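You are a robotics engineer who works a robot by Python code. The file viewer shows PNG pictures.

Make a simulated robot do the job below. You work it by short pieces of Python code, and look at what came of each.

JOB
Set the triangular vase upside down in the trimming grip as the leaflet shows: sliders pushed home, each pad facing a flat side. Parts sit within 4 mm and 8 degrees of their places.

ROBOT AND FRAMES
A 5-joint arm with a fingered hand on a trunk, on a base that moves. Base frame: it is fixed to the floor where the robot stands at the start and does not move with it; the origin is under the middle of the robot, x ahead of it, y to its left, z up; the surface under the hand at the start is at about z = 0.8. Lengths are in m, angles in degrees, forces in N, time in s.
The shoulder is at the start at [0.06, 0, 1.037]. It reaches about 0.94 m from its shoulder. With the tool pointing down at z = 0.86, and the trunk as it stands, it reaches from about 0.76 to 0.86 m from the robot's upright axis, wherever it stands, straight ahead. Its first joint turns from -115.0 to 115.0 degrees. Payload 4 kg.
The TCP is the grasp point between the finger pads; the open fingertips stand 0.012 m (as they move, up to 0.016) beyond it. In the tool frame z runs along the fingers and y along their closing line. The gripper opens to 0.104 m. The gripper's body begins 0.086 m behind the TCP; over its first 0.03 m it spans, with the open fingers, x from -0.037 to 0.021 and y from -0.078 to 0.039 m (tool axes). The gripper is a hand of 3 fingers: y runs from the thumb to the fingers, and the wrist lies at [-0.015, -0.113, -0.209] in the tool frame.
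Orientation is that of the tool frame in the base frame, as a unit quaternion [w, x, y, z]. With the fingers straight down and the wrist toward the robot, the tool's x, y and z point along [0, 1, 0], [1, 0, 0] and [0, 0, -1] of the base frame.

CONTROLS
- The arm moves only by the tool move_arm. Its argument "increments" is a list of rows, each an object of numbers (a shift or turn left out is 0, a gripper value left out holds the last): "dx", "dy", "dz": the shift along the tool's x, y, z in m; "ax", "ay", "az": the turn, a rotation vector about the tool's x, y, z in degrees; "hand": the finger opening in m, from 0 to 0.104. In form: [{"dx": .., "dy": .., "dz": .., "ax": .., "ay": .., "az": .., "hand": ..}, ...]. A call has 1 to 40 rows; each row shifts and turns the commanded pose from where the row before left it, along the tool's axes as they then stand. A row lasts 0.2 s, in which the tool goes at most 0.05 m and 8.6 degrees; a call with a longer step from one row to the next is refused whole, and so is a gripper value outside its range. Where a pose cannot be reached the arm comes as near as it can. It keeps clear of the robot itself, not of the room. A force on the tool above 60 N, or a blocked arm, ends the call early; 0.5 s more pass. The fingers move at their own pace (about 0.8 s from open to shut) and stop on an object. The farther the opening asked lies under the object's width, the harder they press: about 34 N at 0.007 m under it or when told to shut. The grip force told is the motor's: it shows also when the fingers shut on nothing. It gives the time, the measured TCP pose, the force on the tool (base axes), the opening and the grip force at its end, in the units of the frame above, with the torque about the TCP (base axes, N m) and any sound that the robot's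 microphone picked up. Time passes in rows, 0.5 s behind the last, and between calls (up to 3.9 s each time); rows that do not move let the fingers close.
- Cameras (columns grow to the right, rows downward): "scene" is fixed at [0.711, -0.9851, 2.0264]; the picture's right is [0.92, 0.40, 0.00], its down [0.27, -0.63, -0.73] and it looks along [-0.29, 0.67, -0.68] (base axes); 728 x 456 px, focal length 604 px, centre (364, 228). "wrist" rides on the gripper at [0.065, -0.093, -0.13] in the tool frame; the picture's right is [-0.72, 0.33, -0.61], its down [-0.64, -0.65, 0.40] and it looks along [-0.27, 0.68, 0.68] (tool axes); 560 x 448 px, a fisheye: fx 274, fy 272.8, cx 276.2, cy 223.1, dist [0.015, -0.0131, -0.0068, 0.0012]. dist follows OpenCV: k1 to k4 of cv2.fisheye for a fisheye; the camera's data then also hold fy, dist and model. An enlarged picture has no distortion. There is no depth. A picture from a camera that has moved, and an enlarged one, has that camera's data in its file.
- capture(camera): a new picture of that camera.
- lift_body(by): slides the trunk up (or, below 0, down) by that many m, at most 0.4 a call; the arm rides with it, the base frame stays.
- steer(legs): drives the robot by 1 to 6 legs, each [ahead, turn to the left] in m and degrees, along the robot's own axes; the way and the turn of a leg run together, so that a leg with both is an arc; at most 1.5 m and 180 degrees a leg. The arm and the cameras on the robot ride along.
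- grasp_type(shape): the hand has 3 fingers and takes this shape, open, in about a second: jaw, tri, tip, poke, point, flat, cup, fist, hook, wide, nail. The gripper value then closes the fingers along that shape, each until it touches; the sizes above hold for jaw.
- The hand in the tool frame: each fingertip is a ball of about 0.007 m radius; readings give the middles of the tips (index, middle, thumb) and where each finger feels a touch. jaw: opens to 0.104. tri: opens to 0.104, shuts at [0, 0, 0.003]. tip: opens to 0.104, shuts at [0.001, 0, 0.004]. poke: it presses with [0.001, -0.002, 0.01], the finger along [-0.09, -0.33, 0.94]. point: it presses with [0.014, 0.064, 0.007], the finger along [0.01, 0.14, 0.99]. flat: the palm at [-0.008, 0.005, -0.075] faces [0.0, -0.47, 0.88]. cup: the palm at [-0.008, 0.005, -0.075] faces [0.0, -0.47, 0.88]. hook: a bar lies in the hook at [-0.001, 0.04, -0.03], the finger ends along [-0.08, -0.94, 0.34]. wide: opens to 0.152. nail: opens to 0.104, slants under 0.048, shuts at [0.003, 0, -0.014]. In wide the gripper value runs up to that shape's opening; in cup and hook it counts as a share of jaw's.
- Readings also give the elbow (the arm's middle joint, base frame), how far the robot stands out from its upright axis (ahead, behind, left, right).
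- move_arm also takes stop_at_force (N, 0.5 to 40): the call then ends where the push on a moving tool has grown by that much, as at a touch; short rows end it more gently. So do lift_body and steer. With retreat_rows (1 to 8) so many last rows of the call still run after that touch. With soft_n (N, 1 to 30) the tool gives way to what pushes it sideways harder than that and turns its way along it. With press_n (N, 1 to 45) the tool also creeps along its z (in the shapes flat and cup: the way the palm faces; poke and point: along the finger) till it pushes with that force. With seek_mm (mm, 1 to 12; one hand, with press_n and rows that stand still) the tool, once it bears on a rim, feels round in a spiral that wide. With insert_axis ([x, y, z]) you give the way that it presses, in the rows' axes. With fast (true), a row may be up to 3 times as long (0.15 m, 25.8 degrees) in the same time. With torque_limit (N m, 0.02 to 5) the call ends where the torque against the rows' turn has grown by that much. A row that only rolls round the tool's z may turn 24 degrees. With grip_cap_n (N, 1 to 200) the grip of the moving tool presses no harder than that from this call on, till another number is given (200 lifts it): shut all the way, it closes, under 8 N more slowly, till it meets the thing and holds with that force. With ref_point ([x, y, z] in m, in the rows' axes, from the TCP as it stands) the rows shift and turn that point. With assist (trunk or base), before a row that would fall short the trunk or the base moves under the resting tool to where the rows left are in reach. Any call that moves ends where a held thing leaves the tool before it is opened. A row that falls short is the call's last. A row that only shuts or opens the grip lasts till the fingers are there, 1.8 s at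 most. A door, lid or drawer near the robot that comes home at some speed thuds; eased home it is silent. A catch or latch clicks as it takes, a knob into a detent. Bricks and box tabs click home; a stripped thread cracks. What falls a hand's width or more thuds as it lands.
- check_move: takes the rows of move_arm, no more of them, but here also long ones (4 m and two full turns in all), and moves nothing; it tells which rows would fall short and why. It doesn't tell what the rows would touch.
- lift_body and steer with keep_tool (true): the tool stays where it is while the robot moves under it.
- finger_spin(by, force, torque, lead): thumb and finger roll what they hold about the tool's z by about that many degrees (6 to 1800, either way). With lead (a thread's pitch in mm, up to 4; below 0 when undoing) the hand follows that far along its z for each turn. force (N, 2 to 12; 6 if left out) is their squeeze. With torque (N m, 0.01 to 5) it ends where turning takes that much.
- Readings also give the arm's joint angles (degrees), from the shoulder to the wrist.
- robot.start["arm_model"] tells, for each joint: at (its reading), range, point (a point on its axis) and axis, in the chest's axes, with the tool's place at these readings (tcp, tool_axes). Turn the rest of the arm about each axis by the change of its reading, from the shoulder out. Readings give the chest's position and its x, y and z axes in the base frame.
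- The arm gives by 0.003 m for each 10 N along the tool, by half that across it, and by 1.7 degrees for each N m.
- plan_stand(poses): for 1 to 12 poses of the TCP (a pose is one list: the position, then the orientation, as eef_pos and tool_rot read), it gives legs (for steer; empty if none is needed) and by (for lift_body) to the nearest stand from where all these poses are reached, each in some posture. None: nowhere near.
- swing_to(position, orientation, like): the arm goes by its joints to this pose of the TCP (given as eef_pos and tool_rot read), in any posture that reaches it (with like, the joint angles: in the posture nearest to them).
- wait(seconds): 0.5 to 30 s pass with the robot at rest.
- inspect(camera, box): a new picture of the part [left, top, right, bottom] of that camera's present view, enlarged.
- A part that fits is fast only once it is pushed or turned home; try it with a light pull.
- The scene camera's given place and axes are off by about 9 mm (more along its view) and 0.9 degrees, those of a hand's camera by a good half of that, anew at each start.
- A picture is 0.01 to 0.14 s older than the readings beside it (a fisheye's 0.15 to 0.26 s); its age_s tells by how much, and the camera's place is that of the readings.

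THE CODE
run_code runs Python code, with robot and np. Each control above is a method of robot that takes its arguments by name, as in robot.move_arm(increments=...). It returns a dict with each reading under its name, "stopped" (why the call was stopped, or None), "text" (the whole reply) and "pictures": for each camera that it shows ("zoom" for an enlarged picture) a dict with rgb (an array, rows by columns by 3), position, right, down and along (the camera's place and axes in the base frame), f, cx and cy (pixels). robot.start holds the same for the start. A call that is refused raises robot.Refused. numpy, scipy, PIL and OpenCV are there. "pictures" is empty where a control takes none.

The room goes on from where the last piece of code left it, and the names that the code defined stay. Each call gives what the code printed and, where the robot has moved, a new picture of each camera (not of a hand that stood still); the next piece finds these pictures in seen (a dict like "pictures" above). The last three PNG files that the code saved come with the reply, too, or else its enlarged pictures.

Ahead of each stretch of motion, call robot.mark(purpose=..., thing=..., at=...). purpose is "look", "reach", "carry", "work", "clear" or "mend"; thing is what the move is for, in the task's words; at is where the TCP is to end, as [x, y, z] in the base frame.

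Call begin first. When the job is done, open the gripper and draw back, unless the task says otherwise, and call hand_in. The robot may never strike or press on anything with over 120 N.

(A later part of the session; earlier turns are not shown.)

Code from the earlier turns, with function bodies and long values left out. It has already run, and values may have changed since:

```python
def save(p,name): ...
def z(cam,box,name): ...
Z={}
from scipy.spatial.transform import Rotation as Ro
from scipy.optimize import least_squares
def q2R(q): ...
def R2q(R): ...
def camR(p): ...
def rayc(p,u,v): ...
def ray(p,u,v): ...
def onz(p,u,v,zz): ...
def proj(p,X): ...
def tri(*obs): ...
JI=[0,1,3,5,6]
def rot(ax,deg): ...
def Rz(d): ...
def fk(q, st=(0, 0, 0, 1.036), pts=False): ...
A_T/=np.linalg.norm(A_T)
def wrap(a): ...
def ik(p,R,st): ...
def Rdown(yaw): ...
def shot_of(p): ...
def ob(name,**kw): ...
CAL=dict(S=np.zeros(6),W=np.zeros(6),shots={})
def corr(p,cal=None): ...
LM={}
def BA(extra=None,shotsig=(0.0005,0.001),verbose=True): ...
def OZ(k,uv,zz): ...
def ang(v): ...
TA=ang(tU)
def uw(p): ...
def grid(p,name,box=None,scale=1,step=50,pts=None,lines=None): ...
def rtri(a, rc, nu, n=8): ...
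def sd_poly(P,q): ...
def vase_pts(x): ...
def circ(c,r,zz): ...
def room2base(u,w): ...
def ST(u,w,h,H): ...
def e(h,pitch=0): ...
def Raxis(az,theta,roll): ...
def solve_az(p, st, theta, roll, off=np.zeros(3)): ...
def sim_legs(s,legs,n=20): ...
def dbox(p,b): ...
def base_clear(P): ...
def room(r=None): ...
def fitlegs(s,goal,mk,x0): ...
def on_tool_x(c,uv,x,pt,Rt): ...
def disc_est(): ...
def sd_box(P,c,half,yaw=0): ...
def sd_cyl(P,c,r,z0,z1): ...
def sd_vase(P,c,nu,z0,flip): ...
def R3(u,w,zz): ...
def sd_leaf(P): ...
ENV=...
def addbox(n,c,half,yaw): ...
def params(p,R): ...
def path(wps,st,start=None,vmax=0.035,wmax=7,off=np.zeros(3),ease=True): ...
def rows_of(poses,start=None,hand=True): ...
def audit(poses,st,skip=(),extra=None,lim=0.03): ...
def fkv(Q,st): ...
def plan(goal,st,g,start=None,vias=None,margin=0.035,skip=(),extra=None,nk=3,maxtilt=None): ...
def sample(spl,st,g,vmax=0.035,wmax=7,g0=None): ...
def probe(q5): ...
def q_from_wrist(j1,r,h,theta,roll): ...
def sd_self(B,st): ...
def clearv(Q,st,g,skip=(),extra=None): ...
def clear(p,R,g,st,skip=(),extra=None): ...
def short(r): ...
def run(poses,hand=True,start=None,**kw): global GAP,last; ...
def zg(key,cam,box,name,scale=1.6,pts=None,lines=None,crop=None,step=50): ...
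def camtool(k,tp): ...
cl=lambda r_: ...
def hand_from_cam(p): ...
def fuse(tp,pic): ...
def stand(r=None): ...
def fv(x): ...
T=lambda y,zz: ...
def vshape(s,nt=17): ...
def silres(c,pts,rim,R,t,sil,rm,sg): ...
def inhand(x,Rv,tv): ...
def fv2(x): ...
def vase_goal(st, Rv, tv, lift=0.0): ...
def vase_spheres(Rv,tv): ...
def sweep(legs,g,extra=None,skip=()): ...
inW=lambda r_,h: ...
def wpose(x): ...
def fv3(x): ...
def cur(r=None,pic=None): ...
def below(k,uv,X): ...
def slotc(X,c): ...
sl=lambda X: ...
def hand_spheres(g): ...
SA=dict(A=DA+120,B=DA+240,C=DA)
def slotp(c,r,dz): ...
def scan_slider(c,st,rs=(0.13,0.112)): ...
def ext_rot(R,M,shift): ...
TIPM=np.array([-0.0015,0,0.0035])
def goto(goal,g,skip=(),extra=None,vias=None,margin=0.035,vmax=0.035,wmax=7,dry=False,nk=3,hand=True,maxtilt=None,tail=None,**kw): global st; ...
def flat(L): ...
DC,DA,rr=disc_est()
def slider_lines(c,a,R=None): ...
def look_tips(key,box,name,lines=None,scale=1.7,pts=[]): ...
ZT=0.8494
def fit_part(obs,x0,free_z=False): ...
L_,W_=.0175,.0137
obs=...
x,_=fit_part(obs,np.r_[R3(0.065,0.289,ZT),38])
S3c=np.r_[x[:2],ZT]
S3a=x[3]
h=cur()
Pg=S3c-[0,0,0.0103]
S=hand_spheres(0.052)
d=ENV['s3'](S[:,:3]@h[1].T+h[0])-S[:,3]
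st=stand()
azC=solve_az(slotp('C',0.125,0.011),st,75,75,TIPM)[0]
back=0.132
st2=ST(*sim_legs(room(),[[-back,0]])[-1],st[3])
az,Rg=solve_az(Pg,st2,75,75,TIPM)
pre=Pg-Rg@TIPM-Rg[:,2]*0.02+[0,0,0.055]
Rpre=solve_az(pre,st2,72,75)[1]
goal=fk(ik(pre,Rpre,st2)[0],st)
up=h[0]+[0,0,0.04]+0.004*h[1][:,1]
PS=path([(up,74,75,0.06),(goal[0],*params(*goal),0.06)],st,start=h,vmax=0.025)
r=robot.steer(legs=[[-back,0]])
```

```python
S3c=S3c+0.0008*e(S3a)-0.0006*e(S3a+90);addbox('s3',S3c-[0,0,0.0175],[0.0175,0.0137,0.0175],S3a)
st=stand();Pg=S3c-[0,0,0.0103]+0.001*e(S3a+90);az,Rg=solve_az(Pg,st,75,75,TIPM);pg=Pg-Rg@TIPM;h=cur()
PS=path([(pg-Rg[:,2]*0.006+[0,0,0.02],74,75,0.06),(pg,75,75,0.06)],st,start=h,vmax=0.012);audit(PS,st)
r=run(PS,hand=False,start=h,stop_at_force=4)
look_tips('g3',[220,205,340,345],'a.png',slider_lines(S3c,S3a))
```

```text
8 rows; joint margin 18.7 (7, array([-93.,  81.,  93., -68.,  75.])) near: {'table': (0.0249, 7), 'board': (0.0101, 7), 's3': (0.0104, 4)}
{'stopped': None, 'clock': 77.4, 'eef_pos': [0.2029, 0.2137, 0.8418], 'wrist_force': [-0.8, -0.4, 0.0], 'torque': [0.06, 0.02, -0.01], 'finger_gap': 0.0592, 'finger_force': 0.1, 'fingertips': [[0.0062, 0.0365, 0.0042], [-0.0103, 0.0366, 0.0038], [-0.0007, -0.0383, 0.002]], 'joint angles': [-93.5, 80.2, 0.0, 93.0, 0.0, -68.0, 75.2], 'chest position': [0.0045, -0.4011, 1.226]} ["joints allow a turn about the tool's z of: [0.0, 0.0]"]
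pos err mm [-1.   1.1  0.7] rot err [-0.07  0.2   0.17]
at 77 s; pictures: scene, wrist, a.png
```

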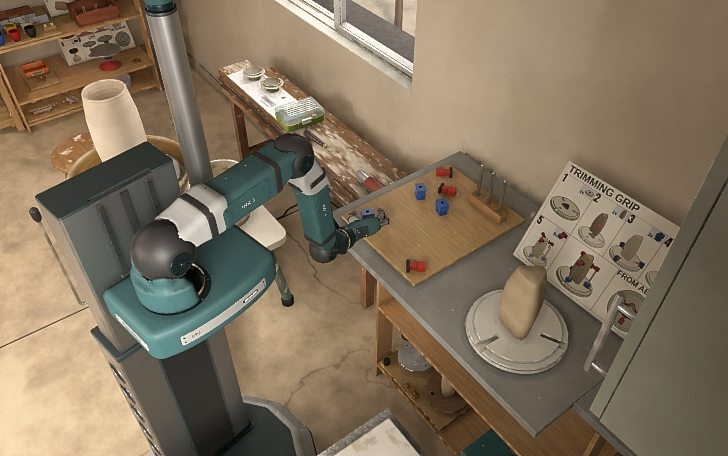

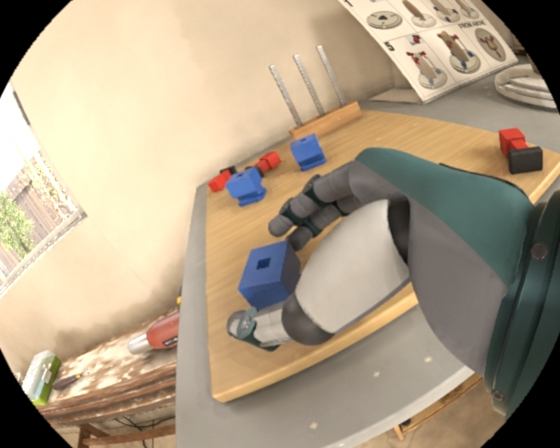

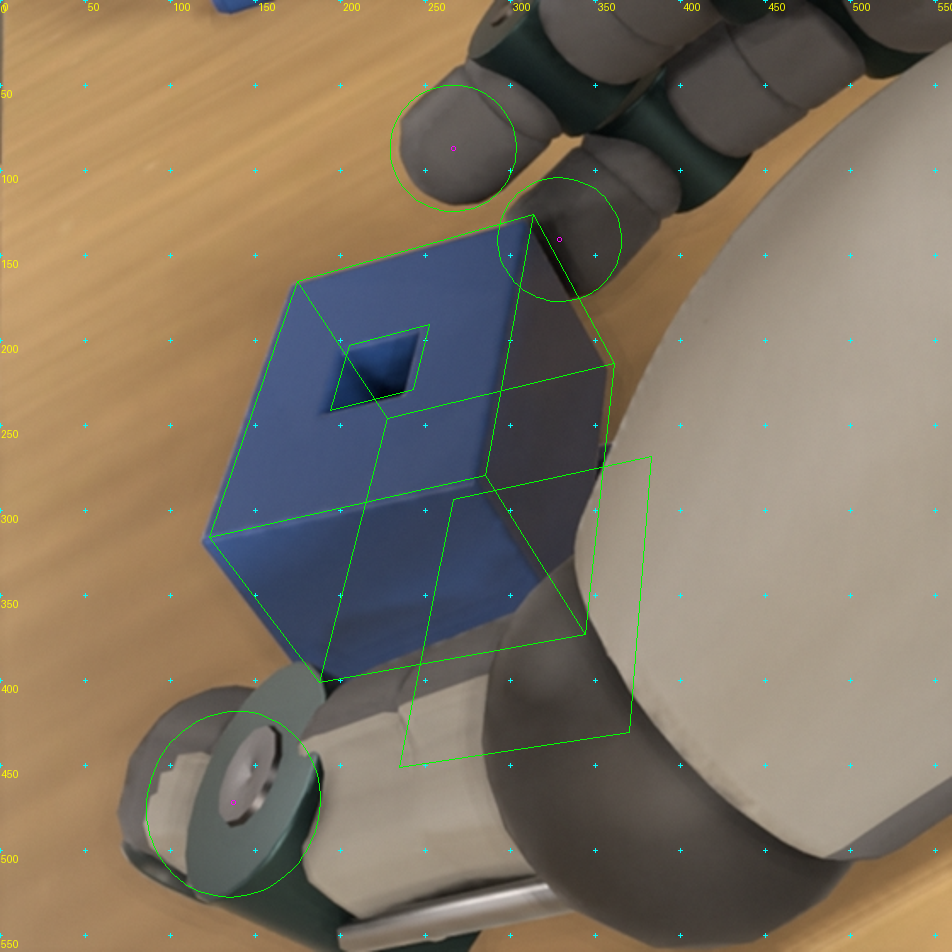

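```python
r=robot.move_arm(increments=[dict(hand=0.0)],grip_cap_n=7.5);last=r;short(r);GAP=0
h=cur();SLT=((S3c-h[0])@h[1],h[1].T@Rz(S3a))
robot.mark(purpose='carry',thing='first slider',at=slotp('C',0.14,0.03).round(3).tolist())
PS=[(h[0]+[0,0,d],h[1],0) for d in(0.003,0.012,0.03,0.05,0.062)]
r=run(PS,hand=False,start=h,grip_cap_n=12)
def held_lines(T,fn,pic=None):
    hc=hand_from_cam(pic or robot.capture(camera='wrist')['pictures']['wrist']);return fn(hc[0]+hc[1]@T[0],0,hc[1]@T[1])
look_tips('g3',[225,215,330,335],'a.png',held_lines(SLT,slider_lines))
```

```text
{'stopped': None, 'clock': 79.9, 'eef_pos': [0.2018, 0.2125, 0.8414], 'wrist_force': [0.2, -0.3, 0.6], 'torque': [0.0, -0.01, 0.04], 'finger_gap': 0.0325, 'finger_force': 7.3, 'fingertips': [[0.0059, 0.0195, 0.0041], [-0.011, 0.0211, 0.0036], [0.0006, -0.0264, 0.003]], 'joint angles': [-93.5, 80.2, 0.0, 93.0, 0.0, -68.0, 75.2], 'chest position': [0.0046, -0.4011, 1.226]} ['mean force: [-0.01, 0.06, 0.09]', 'touch: [[0.0064, 0.0164, 0.0029], [-0.011, 0.0157, 0.0035], [0.0002, -0.0212, 0.0038]]', "joints allow a turn about the tool's z of: [0.0, 0.0]"]
{'stopped': None, 'clock': 81.4, 'eef_pos': [0.2023, 0.2122, 0.9034], 'wrist_force': [0.4, -0.2, 1.0], 'torque': [0.0, 0.02, -0.01], 'finger_gap': 0.0299, 'finger_force': 12.6, 'fingertips': [[0.0059, 0.0195, 0.0041], [-0.011, 0.0211, 0.0036], [0.0006, -0.0264, 0.003]], 'joint angles': [-93.5, 69.9, 0.0, 101.9, 0.0, -66.9, 74.8], 'chest position': [0.0045, -0.4011, 1.226]} ['touch: [[0.0058, 0.0144, 0.0032], [-0.0116, 0.0151, 0.0026], [0.0006, -0.0208, 0.0044]]', "joints allow a turn about the tool's z of: [0.0, 0.0]"]
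pos err mm [ 0.5 -0.6  0.2] rot err [ 0.1  -0.38  0.08]
at 81 s; pictures: scene, wrist, a.png
```

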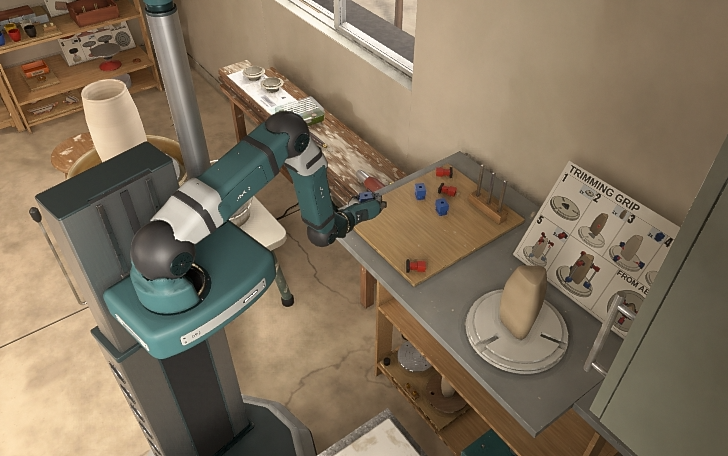

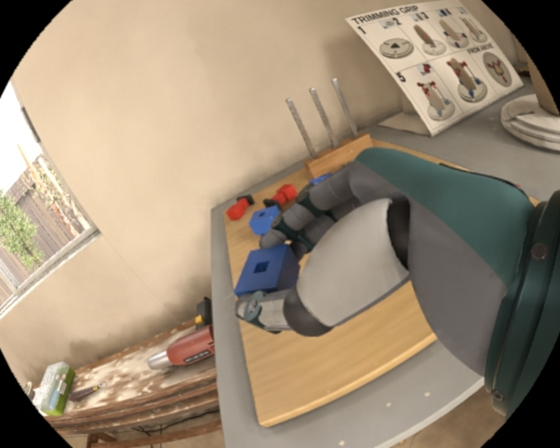

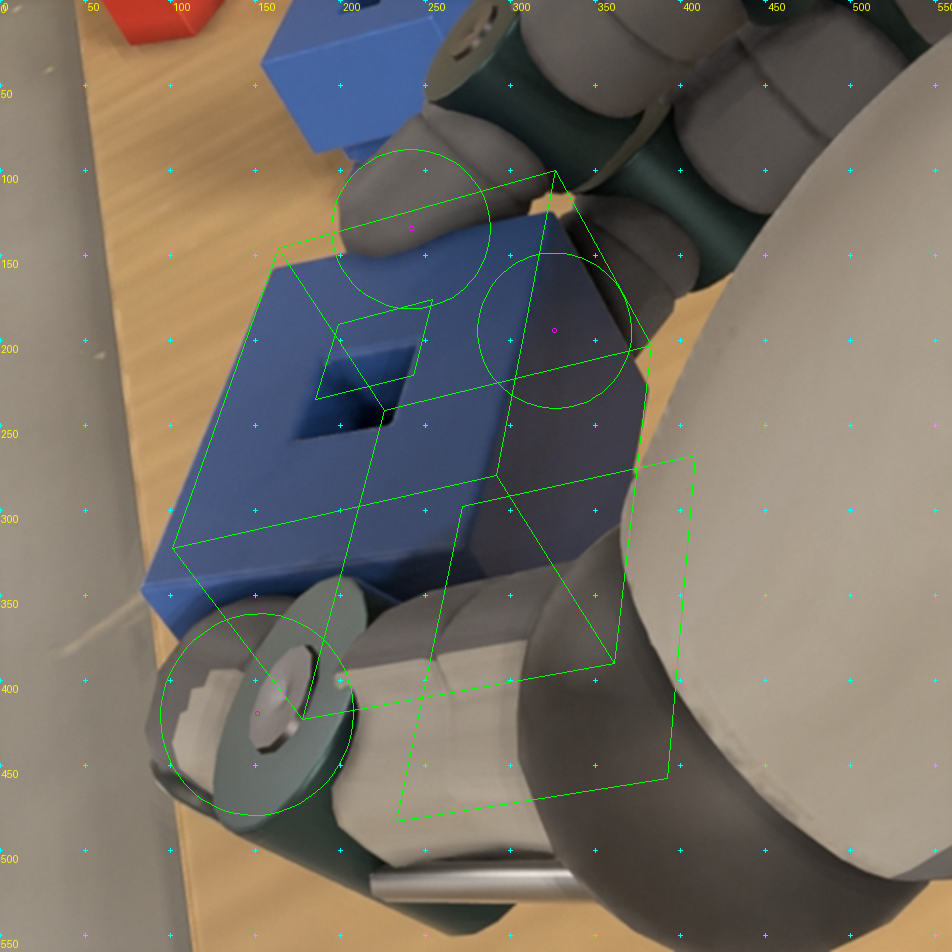

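```python
def corr_tool(p):
    # camera expressed in the tool frame (true mount, no pose noise)
    hc=hand_from_cam(p);c=corr(p,dict(S=CAL['S'],W=CAL['W'],shots={}));o=dict(c);o['position']=hc[1].T@(c['position']-hc[0]);o['right'],o['down'],o['along']=(hc[1].T@camR(c)).T;return o
def fit_held(T,obs,h=None,sp=0.004,sr=0.1):
    C={}
    for k in {o[0] for o in obs}:
        if shot_of(Z[k])=='S':
            c=corr(Z[k]);o=dict(c);o['position']=h[1].T@(c['position']-h[0]);o['right'],o['down'],o['along']=(h[1].T@camR(c)).T;C[k]=o
        else: C[k]=corr_tool(Z[k])
    hasS=any(shot_of(Z[k])=='S' for k in C)
    def un(x): return T[0]+x[:3],Ro.from_rotvec(x[3:6]).as_matrix()@T[1]
    def f(x):
        t,R=un(x);return np.concatenate([(proj(C[k],R@np.array(m)+t+(x[6:9] if shot_of(Z[k])=='S' else 0))[0]-uv)/1.5 for k,m,uv in obs]+[x[:3]/sp,x[3:6]/sr,x[6:9]/0.001])
    s=least_squares(f,np.zeros(9),x_scale=[.001]*3+[.01]*3+[.001]*3,loss='soft_l1');cov=np.linalg.inv(s.jac.T@s.jac)
    print('shift mm',(s.x[:3]*1000).round(1),'turn deg',np.degrees(s.x[3:6]).round(1),'sd',(np.sqrt(np.diag(cov))[:6]*[1000,1000,1000,57,57,57]).round(2),'res',(f(s.x)[:-9]*1.5).round(0),'scene off',(s.x[6:]*1000).round(1));return un(s.x)
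H_=.0044
obs=[('g3',(L_,W_,0),(161,157)),('g3',(L_,-W_,0),(326,124)),('g3',(-L_,W_,0),(83,347)),('g3',(-L_,-W_,0),(272,321)),('g3',(L_,-W_,-.021),(381,226)),('g3',(0,0,0),(211,231))]
h=cur();SLT2=fit_held(SLT,obs);Rw=h[1]@SLT2[1];print('yaw',ang(Rw[:,0])-TA,'up in slider frame',np.degrees(Rw.T@[0,0,1]))
zg('g3s','scene',[345,185,395,220],'b.png',1.3,lines=slider_lines(h[0]+h[1]@SLT2[0],0,Rw))
look_tips('g3',[225,215,330,335],'a.png',held_lines(SLT2,slider_lines))
```

```text
shift mm [-0.4 -4.1  0.2] turn deg [-4.5  1.1  0.5] sd [0.33 0.5  0.69 0.42 0.48 0.31] res [ 0.  1. -1.  0.  0. -1.  0.  1.  0.  0. -1. -1.] scene off [0. 0. 0.]
yaw 62.43335034689122 up in slider frame [ 1.7018  0.9581 57.2625]
at 81 s; pictures: b.png, a.png
```

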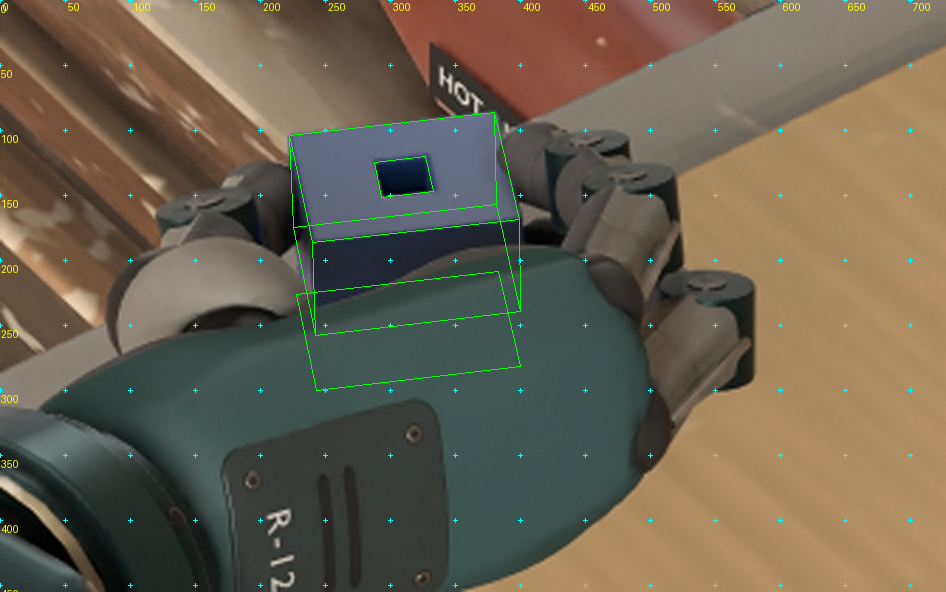

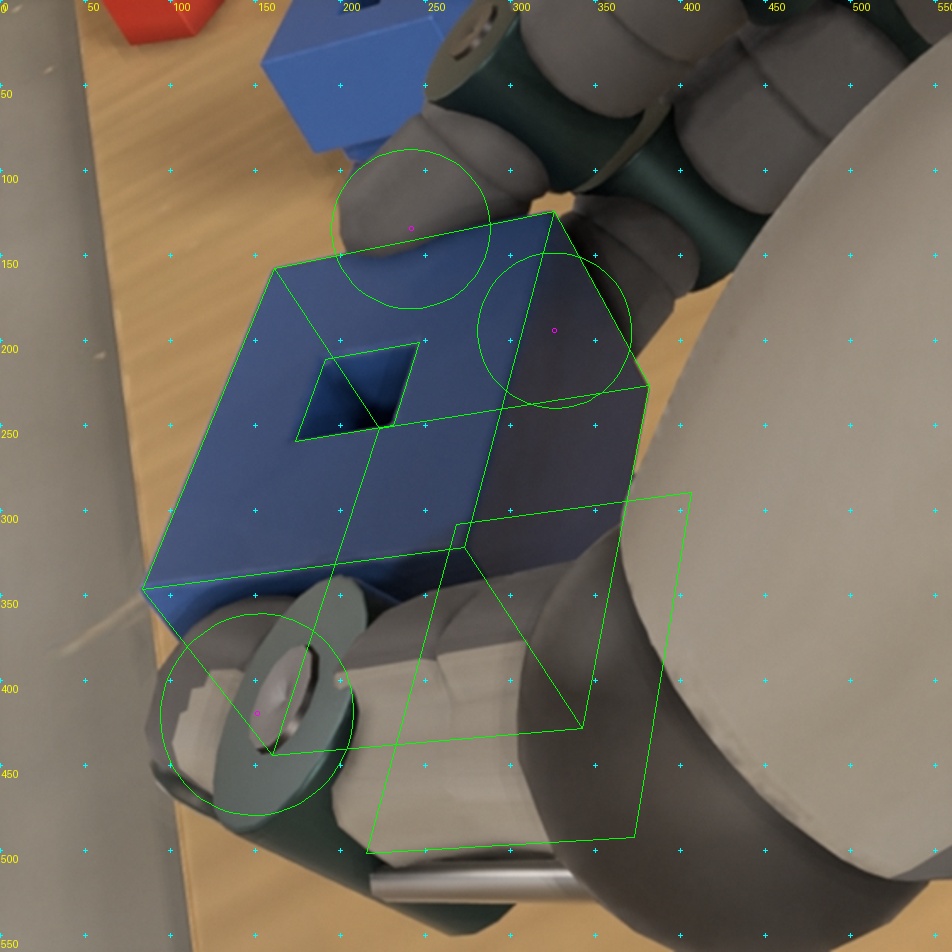

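```python
del ENV['s3']
def place(T,P,yaw,st,sym=180,wy=0.0,x0=None):
    """tool pose that puts the held part (T in tool frame) at P, upright; wy trades tilt for heading"""
    def f(x):
        R=solve_az(P,st,x[0],x[1],T[0])[1]@T[1];return np.r_[np.degrees(R[:2,2]),wy*((ang(R[:,0])-yaw+sym/2)%sym-sym/2)]
    if x0 is None:
        up=T[1][:,2];thv=np.degrees(np.arccos(-up@A_T));x0=min([(thv,r_) for r_ in range(-170,171,10)],key=lambda x:np.linalg.norm((Raxis(0,*x)@up)-[0,0,1]))
    x=least_squares(f,x0).x;R=solve_az(P,st,x[0],x[1],T[0])[1];Rp=R@T[1]
    return P-R@T[0],R,x,(ang(Rp[:,0])-yaw+sym/2)%sym-sym/2,np.degrees(np.arccos(Rp[2,2]))
def slider_sph(T): return np.array([[*(T[0]+T[1]@[x,y,zz]),0.009] for x in(-.0095,.0095) for y in(-.0055,.0055) for zz in(-.008,-.027)])
HT=0.0214   # slider top above the plate when it sits in the slot
for goal in[(0.345,-0.335,-5),(0.355,-0.365,-25),(0.355,-0.385,-40)]:
    st2=ST(*goal,st[3]);p_,R_,x,ye,tl=place(SLT2,slotp('C',0.125,HT),SA['C'],st2);q=ik(p_,R_,st2)[0]
    print(goal,x.round(1),round(ye,1),q[JI].round(0),{k:round(v*1000) for k,v in clear(p_,R_,0.03,st2)[0].items() if v<0.03})
lg=fitlegs(room(),np.array([0.352,-0.37,-25]),lambda x:[[0,x[0]],[x[1],x[2]]],[-10,0.15,-25]);print(np.round(lg,3));sweep(lg,0.03,slider_sph(SLT2))
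```

```text
(0.345, -0.335, -5) [73.2 75.3] -3.4 [-70.  95.  46. -34.  75.] {'table': 28, 'disc': 7, 'vase': 14}
Traceback (most recent call last):
  File "code68", line 15, in <module>
    print(goal,x.round(1),round(ye,1),q[JI].round(0),{k:round(v*1000) for k,v in clear(p_,R_,0.03,st2)[0].items() if v<0.03})
                                      ~^^^^
TypeError: 'NoneType' object is not subscriptable
at 81 s; pictures: none, as the robot has not moved
```

```python
lg=fitlegs(room(),np.array([0.35,-0.338,-10]),lambda x:[[x[1],x[2]]],[0,0.14,-21]);print(np.round(lg,3));sweep(lg,0.03,slider_sph(SLT2))
r=robot.steer(legs=[[round(lg[0][0],3),round(lg[0][1],1)]]);last=r;short(r);print(room())
st=stand();p_,R_,x,ye,tl=place(SLT2,slotp('C',0.15,HT+0.018),SA['C'],st);print(x,ye,ik(p_,R_,st)[0][JI])
PS=goto((p_,R_),0.03,extra=slider_sph(SLT2),hand=False,dry=True)
```

```text
[[  0.141 -21.233]]
end [ 0.35  -0.34  -9.746] {'shelf': 0.314, 'counter': 0.014, 'wleg': 0.309, 'wtable': 0.276, 'table': 0.363, 'ctop': 0.088} {'table': 0.075, 'board': 0.06, 'disc': 0.063, 'p1': 0.042, 'vase': 0.057}
{'stopped': None, 'clock': 82.9, 'eef_pos': [0.5307, 0.0328, 0.904], 'wrist_force': [-1.1, 0.1, -0.2], 'torque': [-0.02, -0.01, -0.02], 'finger_gap': 0.0299, 'finger_force': 12.1, 'fingertips': [[0.0059, 0.0195, 0.0041], [-0.011, 0.0211, 0.0036], [0.0006, -0.0264, 0.003]], 'joint angles': [-93.6, 70.0, 0.0, 101.8, 0.0, -66.9, 75.0], 'chest position': [0.1275, -0.4702, 1.2257]} ['touch: [[0.0067, 0.0151, 0.0032], [-0.0117, 0.0155, 0.0036], [0.0005, -0.0222, 0.0048]]']
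(np.float64(0.351), np.float64(-0.338), np.float64(-9.499475080857867))
[73.1675 75.2944] -3.892640537375385 [-73.7191  96.6709  38.0429 -27.8884  75.2953]
17 rows; joint margin 19.4 (0, array([-93.,  70., 102., -67.,  77.])) near: {'disc': (0.0179, 16), 'vase': (0.0177, 16)}
[0.451 0.298] 0.904 [74. 77.]
[0.526 0.274] 0.899 [71. 91.]
[0.624 0.264] 0.897 [ 70. 104.]
[0.713 0.298] 0.902 [ 75. 108.]
[0.742 0.385] 0.9 [77. 95.]
[0.741 0.42 ] 0.868 [74. 78.]
at 83 s; pictures: scene, wrist
```

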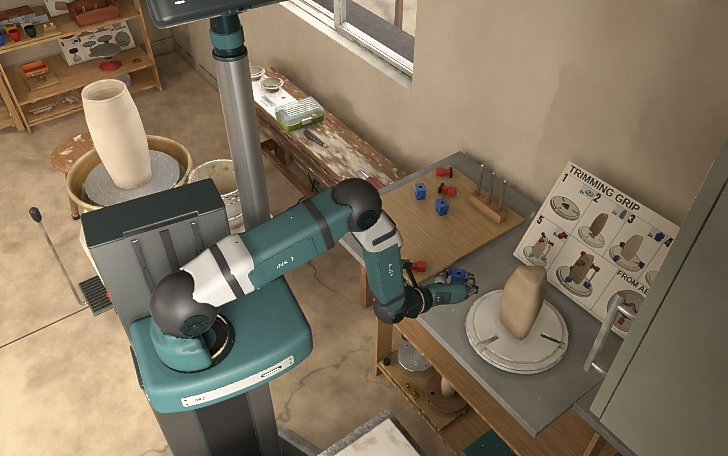

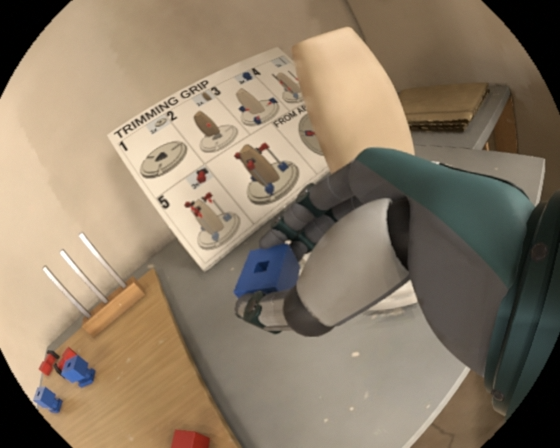

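```python
p_,R_,x,ye,tl=place(SLT2,slotp('C',0.145,HT+0.014),SA['C'],st);h=cur()
PS=path([(R3(0.585,0.205,0.905),74,80,0.03),(R3(0.74,0.27,0.90),75,85,0.03),(R3(0.765,0.385,0.885),75,80,0.03),(p_,x[0],x[1],0.03)],st,start=h,vmax=0.03);audit(PS,st,extra=slider_sph(SLT2),lim=0.04)
print([round(clear(*p[:2],0.03,st)[0]['vase']*1000) for p in PS])
t=robot.check_move(increments=rows_of(PS,h,hand=False))['text'];print(t)
if 'every row' in t and min(clear(*p[:2],0.03,st)[0]['vase'] for p in PS)>0.014:
    r=run(PS,hand=False,start=h)
    def slot_lines(c):
        R=Rz(SA[c]);L=[[[.1055,-.0073,0],[.0583,-.0073,0],[.0583,.0073,0],[.1055,.0073,0]]]
        for s_ in(-1,1): L+=[[[.1048,s_*.0135,-.007],[.1212,s_*.0135,-.007],[.1212,s_*.0135,-.0136],[.1048,s_*.0135,-.0136]],[[.1055,s_*.0073,0],[.1055,s_*.0073,-.007]]]
        return [np.array(l)@R.T+DC for l in L]
    h=cur();look_tips('g3',[215,215,405,405],'a.png',held_lines(SLT2,slider_lines)+slot_lines('C'),1.8)
    zg('g3s','scene',[535,305,600,360],'b.png',1.4,lines=slider_lines(h[0]+h[1]@SLT2[0],0,h[1]@SLT2[1])+slot_lines('C'))
```

```text
20 rows; joint margin 19.2 (0, array([-93.,  70., 103., -68.,  75.])) near: {'table': (0.0306, 19), 'counter': (0.0399, 9), 'disc': (0.0115, 19), 'vase': (0.0162, 19)}
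[58, 61, 69, 77, 85, 94, 97, 89, 83, 81, 75, 76, 83, 87, 87, 85, 75, 46, 26, 16]
every row is in reach
fingertips at the last pose, as now bent (base frame): [[0.867, -0.017, 0.864], [0.867, -0.023, 0.849], [0.823, -0.007, 0.858]]
{'stopped': None, 'clock': 87.4, 'eef_pos': [0.8462, -0.018, 0.8615], 'wrist_force': [-1.1, -0.5, 0.1], 'torque': [0.01, -0.01, -0.01], 'finger_gap': 0.0305, 'finger_force': 11.7, 'fingertips': [[0.0046, 0.0195, 0.0034], [-0.0099, 0.0205, 0.0045], [0.001, -0.0263, 0.0021]], 'joint angles': [-74.0, 95.5, 0.0, 41.0, 0.0, -29.8, 75.4], 'chest position': [0.1286, -0.4716, 1.2251]} ['touch: [[0.0046, 0.016, 0.0022], [-0.0108, 0.0165, 0.0026], [0.0012, -0.0208, 0.0032]]', "joints allow a turn about the tool's z of: [0.0, 0.0]"]
pos err mm [-0.2 -3.   1.3] rot err [ 0.11  0.07 -0.07]
at 87 s; pictures: scene, wrist, a.png, b.png
```

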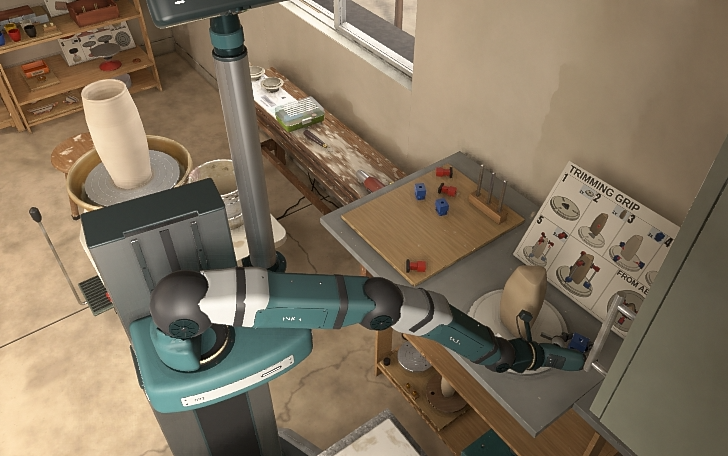

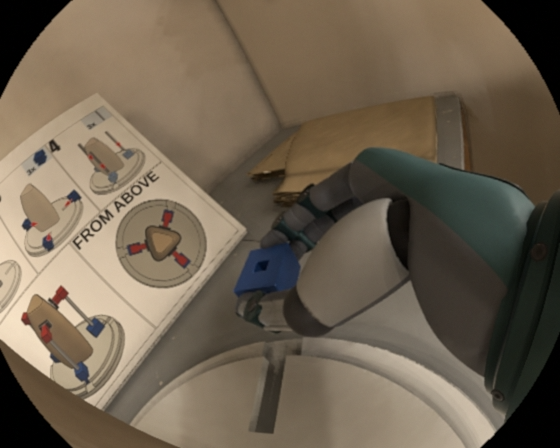

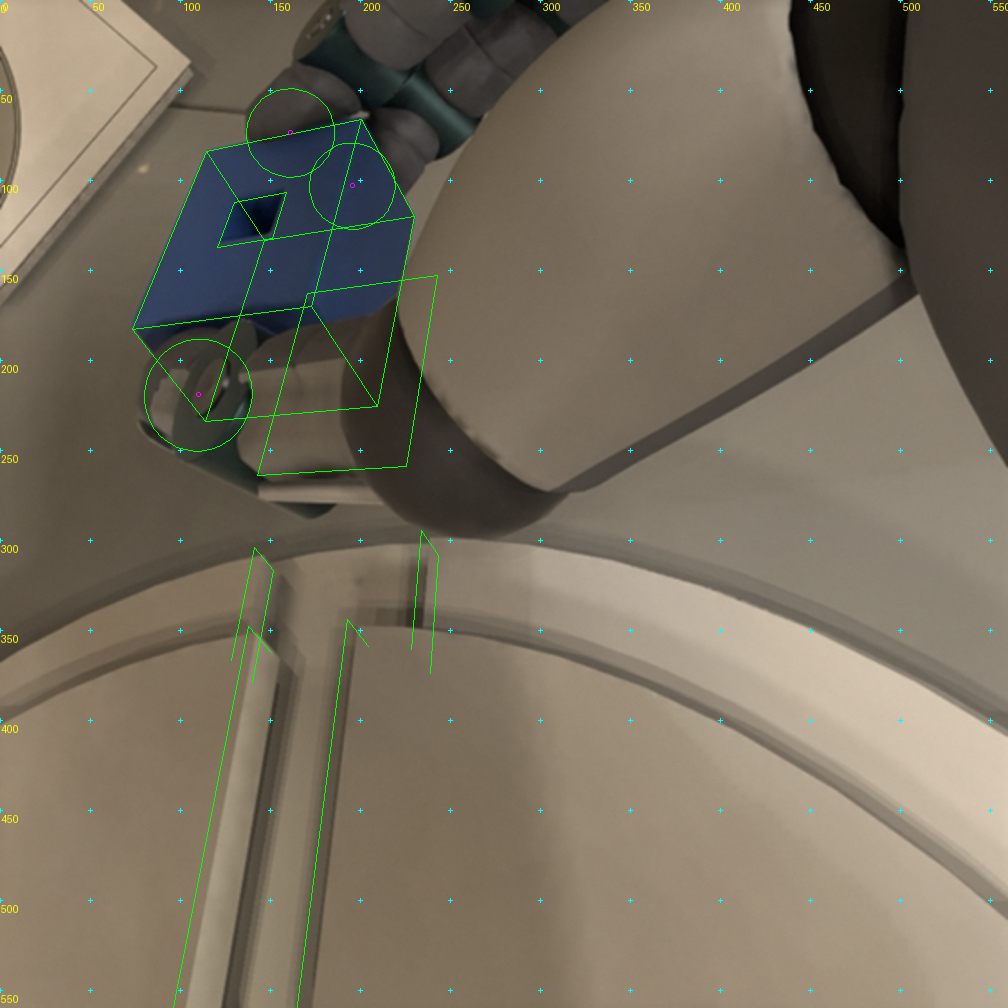

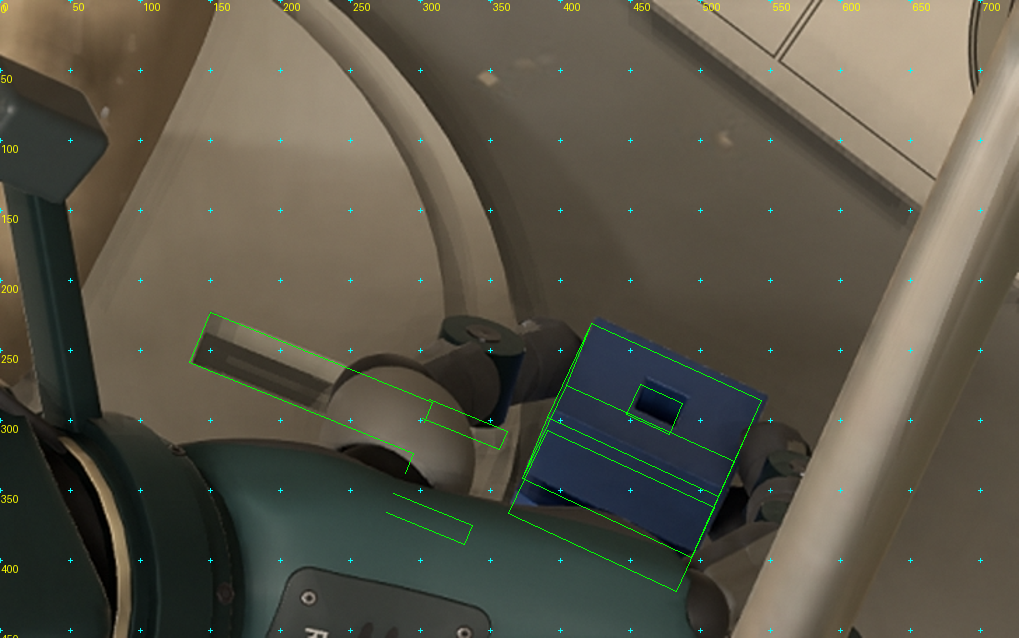

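```python
zg('C16','wrist',[225,325,335,440],'a.png',1.8,lines=slot_lines('C'))
zg('leaf16','wrist',[105,190,215,300],'b.png',1.3,step=0)
```

```text
at 87 s; pictures: a.png, b.png
```

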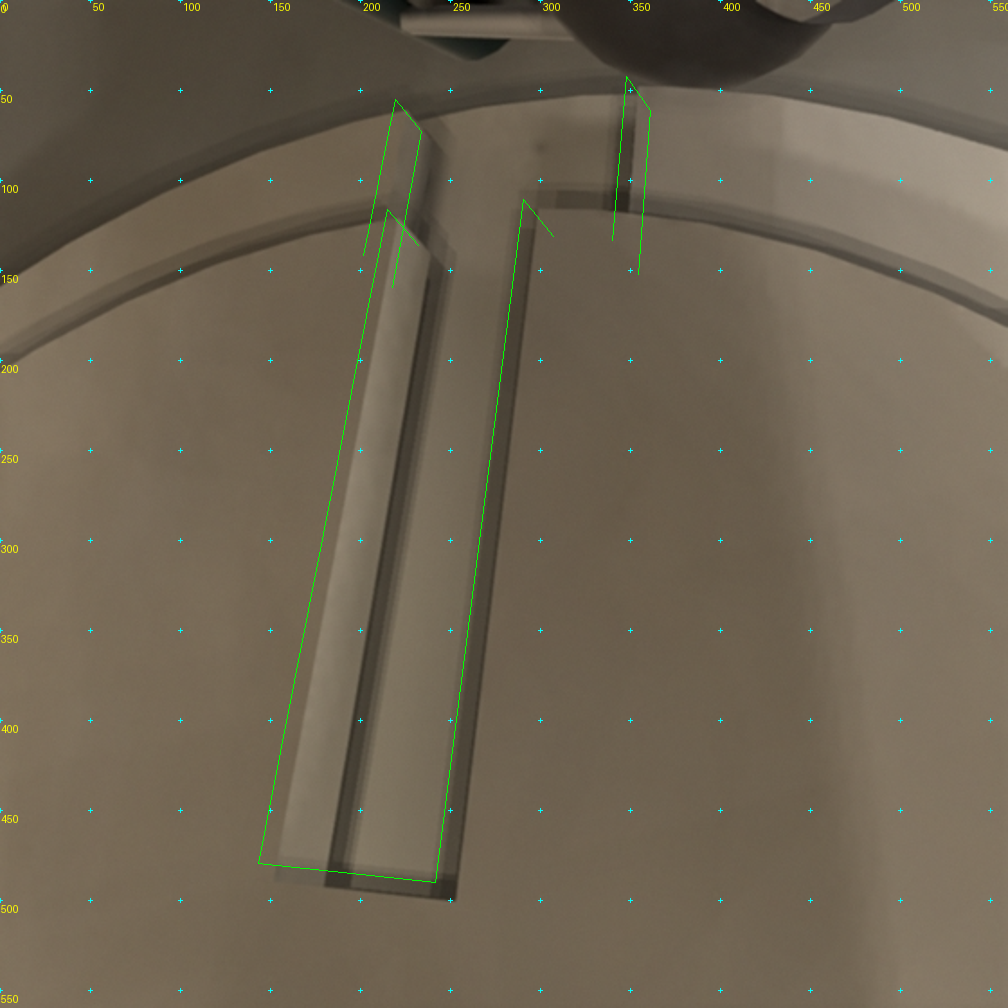

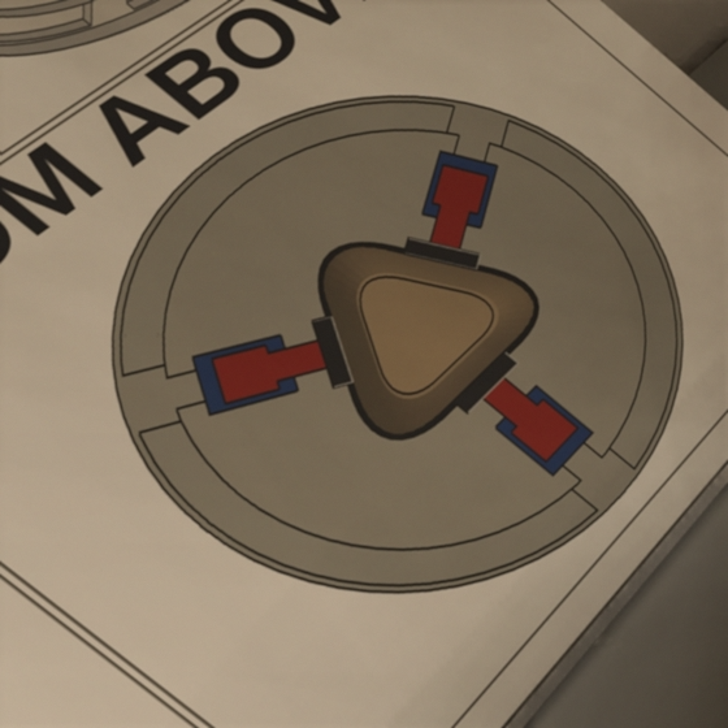

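```python
def fit_hand(h,wobs=(),sobs=(),sp=0.0012,sr=0.003,sw=1.5,ss=1.5):
    """wobs: (wrist key, world point, uv); sobs: (scene key, tool point, uv)"""
    CT={k:corr_tool(Z[k]) for k in {o[0] for o in wobs}};CS={k:corr(Z[k]) for k in {o[0] for o in sobs}}
    un=lambda x:(h[0]+x[:3],Ro.from_rotvec(x[3:6]).as_matrix()@h[1])
    def f(x):
        p,R=un(x);return np.concatenate([(proj(CT[k],(np.array(X)-p)@R)[0]-uv)/sw for k,X,uv in wobs]+[(proj(CS[k],R@np.array(t)+p+x[6:9])[0]-uv)/ss for k,t,uv in sobs]+[x[:3]/sp,x[3:6]/sr,x[6:9]/0.0005])
    s=least_squares(f,np.zeros(9),x_scale=[.001]*3+[.003]*3+[.001]*3,loss='soft_l1');print('hand corr mm',(s.x[:3]*1000).round(1),'deg',np.degrees(s.x[3:6]).round(2),'res',(f(s.x)[:-9]*sw).round(0));return un(s.x)
def SP(c,x,y,zz): return DC+Rz(SA[c])@np.array([x,y,zz])
TP=lambda T,m:T[0]+T[1]@np.array(m)
h=cur()
ht=fit_hand(h,[('C16',SP('C',.0583,.0073,0),(152,489)),('C16',SP('C',.0583,-.0073,0),(253,500)),('C16',SP('C',.1052,.0073,0),(221,119)),('C16',SP('C',.1052,-.0073,0),(297,114)),('C16',SP('C',.1212,-.0135,-.007),(353,52))],
 [('g3s',TP(SLT2,(-L_,W_,0)),(426,226)),('g3s',TP(SLT2,(L_,W_,0)),(548,283)),('g3s',TP(SLT2,(-L_,-W_,0)),(395,293)),('g3s',TP(SLT2,(L_,-W_,0)),(514,349))])
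def in_slot(h,T,c):
    R=Rz(SA[c]).T@h[1]@T[1];t=slotc(h[0]+h[1]@T[0],c);print('slider top centre (r,t,z) mm',t,'yaw',round((ang(R[:,0])+90)%180-90,1),'tilt',np.degrees(R[:2,2]).round(1))
in_slot(ht,SLT2,'C')
print(DC,[slotc(LM['C'+k],'C').tolist() for k in('i1','i2','o1','o2')])
```

```text
hand corr mm [ 0.1  1.2 -0.3] deg [-0.04  0.03 -0.1 ] res [ 0. -0. -1. -0. -0.  4.  1.  3.  1. -6. -0.  1. -1. -1. -1.  1.  2.  1.]
slider top centre (r,t,z) mm [145.1  -1.8  36.4] yaw -3.8 tilt [ 0.1 -0.1]
[ 0.7019 -0.0003  0.831 ] [[58.5, 7.4, 0.0], [58.7, -6.9, 0.1], [105.1, 7.9, 0.1], [105.6, -7.5, 0.1]]
at 87 s; pictures: none, as the robot has not moved
```

```python
st=stand()
def slot_pose(T,c,r_,t_,z_,x0=None,wy=0.0):
    p_,R_,x,ye,tl=place(T,SP(c,r_,t_,z_),SA[c],st,x0=x0,wy=wy);return (p_,R_,0.03)
x0=(73,75)
PS=[slot_pose(SLT2,'C',r_,-0.0008,HT+dz,x0) for r_,dz in[(0.1445,0.011),(0.143,0.006),(0.139,0.0035),(0.134,0.003),(0.130,0.003),(0.127,0.003),(0.127,0.002),(0.127,0.001),(0.127,0.0),(0.127,-0.001),(0.127,-0.002)]]
audit(PS,st,lim=0.02)
r=run(PS,hand=False,start=ht,stop_at_force=3)
h=cur();in_slot(h,SLT2,'C')
look_tips('g3',[215,215,385,385],'a.png',held_lines(SLT2,slider_lines)+slot_lines('C'),1.8)
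zg('g3s','scene',[535,305,600,360],'b.png',1.4,lines=slider_lines(h[0]+h[1]@SLT2[0],0,h[1]@SLT2[1])+slot_lines('C'))
```

```text
11 rows; joint margin 36.1 (1, array([-74.,  98.,  38., -29.,  75.])) near: {'disc': (0.0048, 10), 'vase': (0.015, 2)}
{'stopped': "stopped in row 11: the force on the tool changed by as much as was asked; the commanded pose now lies on the row's line, as far along as the tool got", 'clock': 90.4, 'eef_pos': [0.8282, -0.0145, 0.8444], 'wrist_force': [1.3, -0.3, 1.8], 'torque': [-0.01, -0.02, -0.03], 'finger_gap': 0.0306, 'finger_force': 12.3, 'fingertips': [[0.006, 0.0194, 0.0042], [-0.0099, 0.0205, 0.0045], [0.001, -0.0263, 0.0021]], 'joint angles': [-74.8, 96.2, 0.0, 42.9, 0.0, -32.3, 75.3], 'chest position': [0.1284, -0.4718, 1.2251]} ['touch: [[0.0048, 0.0159, 0.0026], [-0.0105, 0.0156, 0.003], [0.0014, -0.0194, 0.0029]]', "joints allow a turn about the tool's z of: [0.0, 0.0]", "stopped in row 11: the force on the tool changed by as much as was asked; the commanded pose now lies on the row's line, as far along as the tool got"]
pos err mm [ 0.1 -0.1  0.8] rot err [ 0.08 -0.03 -0.01]
slider top centre (r,t,z) mm [127.1  -1.   20.2] yaw -2.8 tilt [-0.  -0.1]
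at 90 s; pictures: scene, wrist, a.png, b.png
```

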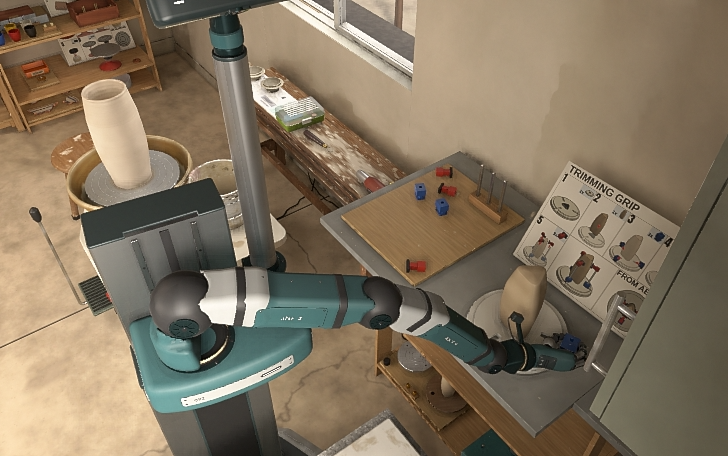

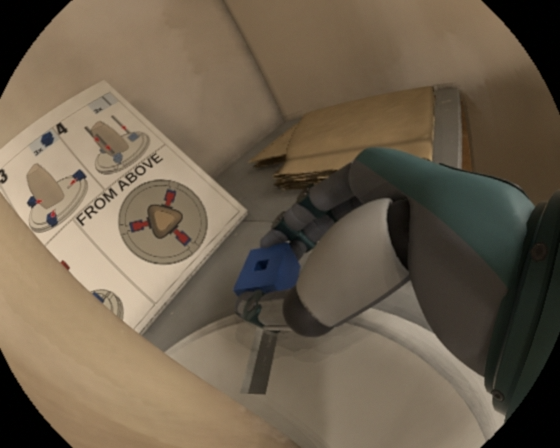

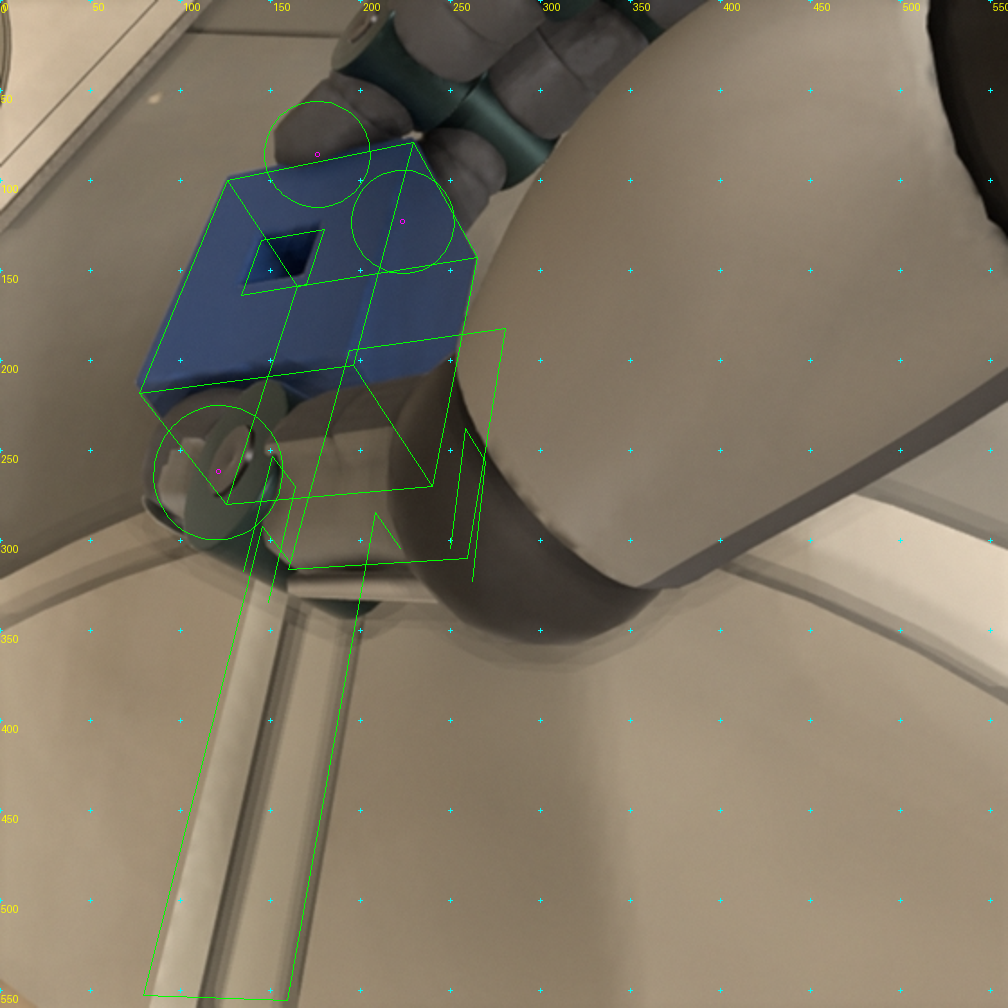

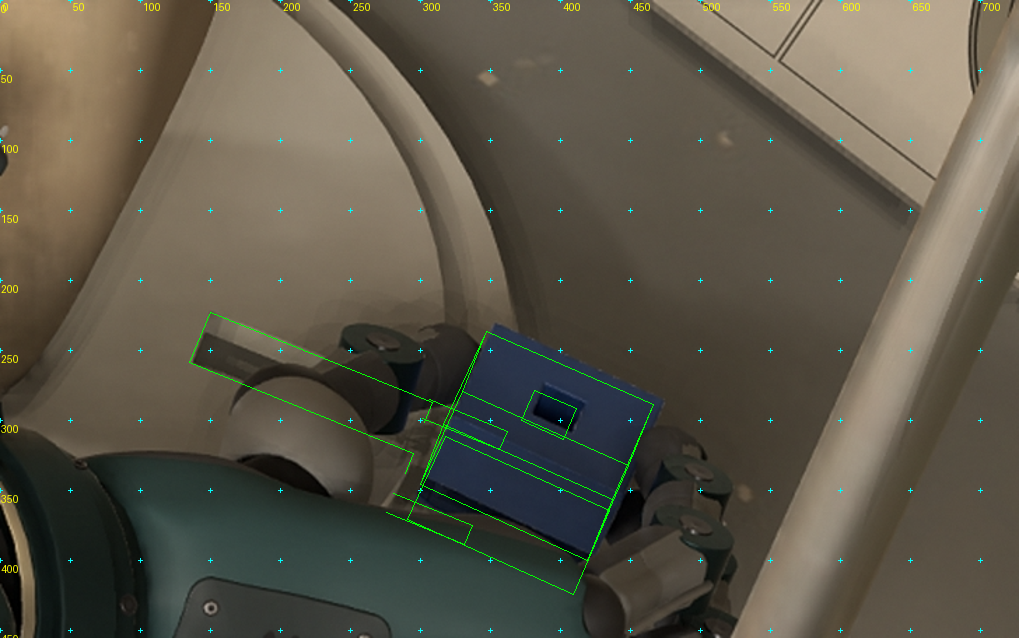

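```python
robot.mark(purpose='work',thing='first slider',at=SP('C',0.105,0,0.013).round(3).tolist())
z0=0.0202+0.0006
PS=[slot_pose(SLT2,'C',r_,-0.0008,z0,x0) for r_ in(0.1265,0.124,0.121,0.118,0.115,0.112,0.108,0.104,0.101)]
audit(PS,st,lim=0.02)
r=run(PS,hand=False,start=h,stop_at_force=6)
h=cur();in_slot(h,SLT2,'C')
look_tips('g3',[215,215,385,385],'a.png',held_lines(SLT2,slider_lines)+slot_lines('C'),1.5)
zg('g3s','scene',[525,305,590,360],'b.png',1.4,lines=slider_lines(SP('C',0.101,0,HT),SA['C'])+slot_lines('C'))
```

```text
9 rows; joint margin 36.0 (8, array([-76.,  92.,  52., -38.,  75.])) near: {'disc': (0.0036, 8), 'vase': (0.0154, 8)}
{'stopped': None, 'clock': 92.6, 'eef_pos': [0.8032, -0.0102, 0.8455], 'wrist_force': [0.0, -1.5, 1.9], 'torque': [-0.02, -0.03, 0.02], 'finger_gap': 0.0297, 'finger_force': 11.9, 'fingertips': [[0.006, 0.0194, 0.0042], [-0.011, 0.02, 0.0033], [0.0006, -0.0254, 0.0033]], 'joint angles': [-76.1, 92.2, 0.0, 52.0, 0.0, -37.3, 75.0], 'chest position': [0.1285, -0.4719, 1.2251]} ['touch: [[0.0059, 0.0158, 0.0034], [-0.0112, 0.0175, 0.0027], [-0.0003, -0.0199, 0.0037]]', "joints allow a turn about the tool's z of: [0.0, 0.0]"]
pos err mm [0.5 1.3 1. ] rot err [-0.21 -0.1   0.12]
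slider top centre (r,t,z) mm [101.3   0.5  21.8] yaw -1.5 tilt [-0.1  0.2]
at 93 s; pictures: scene, wrist, a.png, b.png
```

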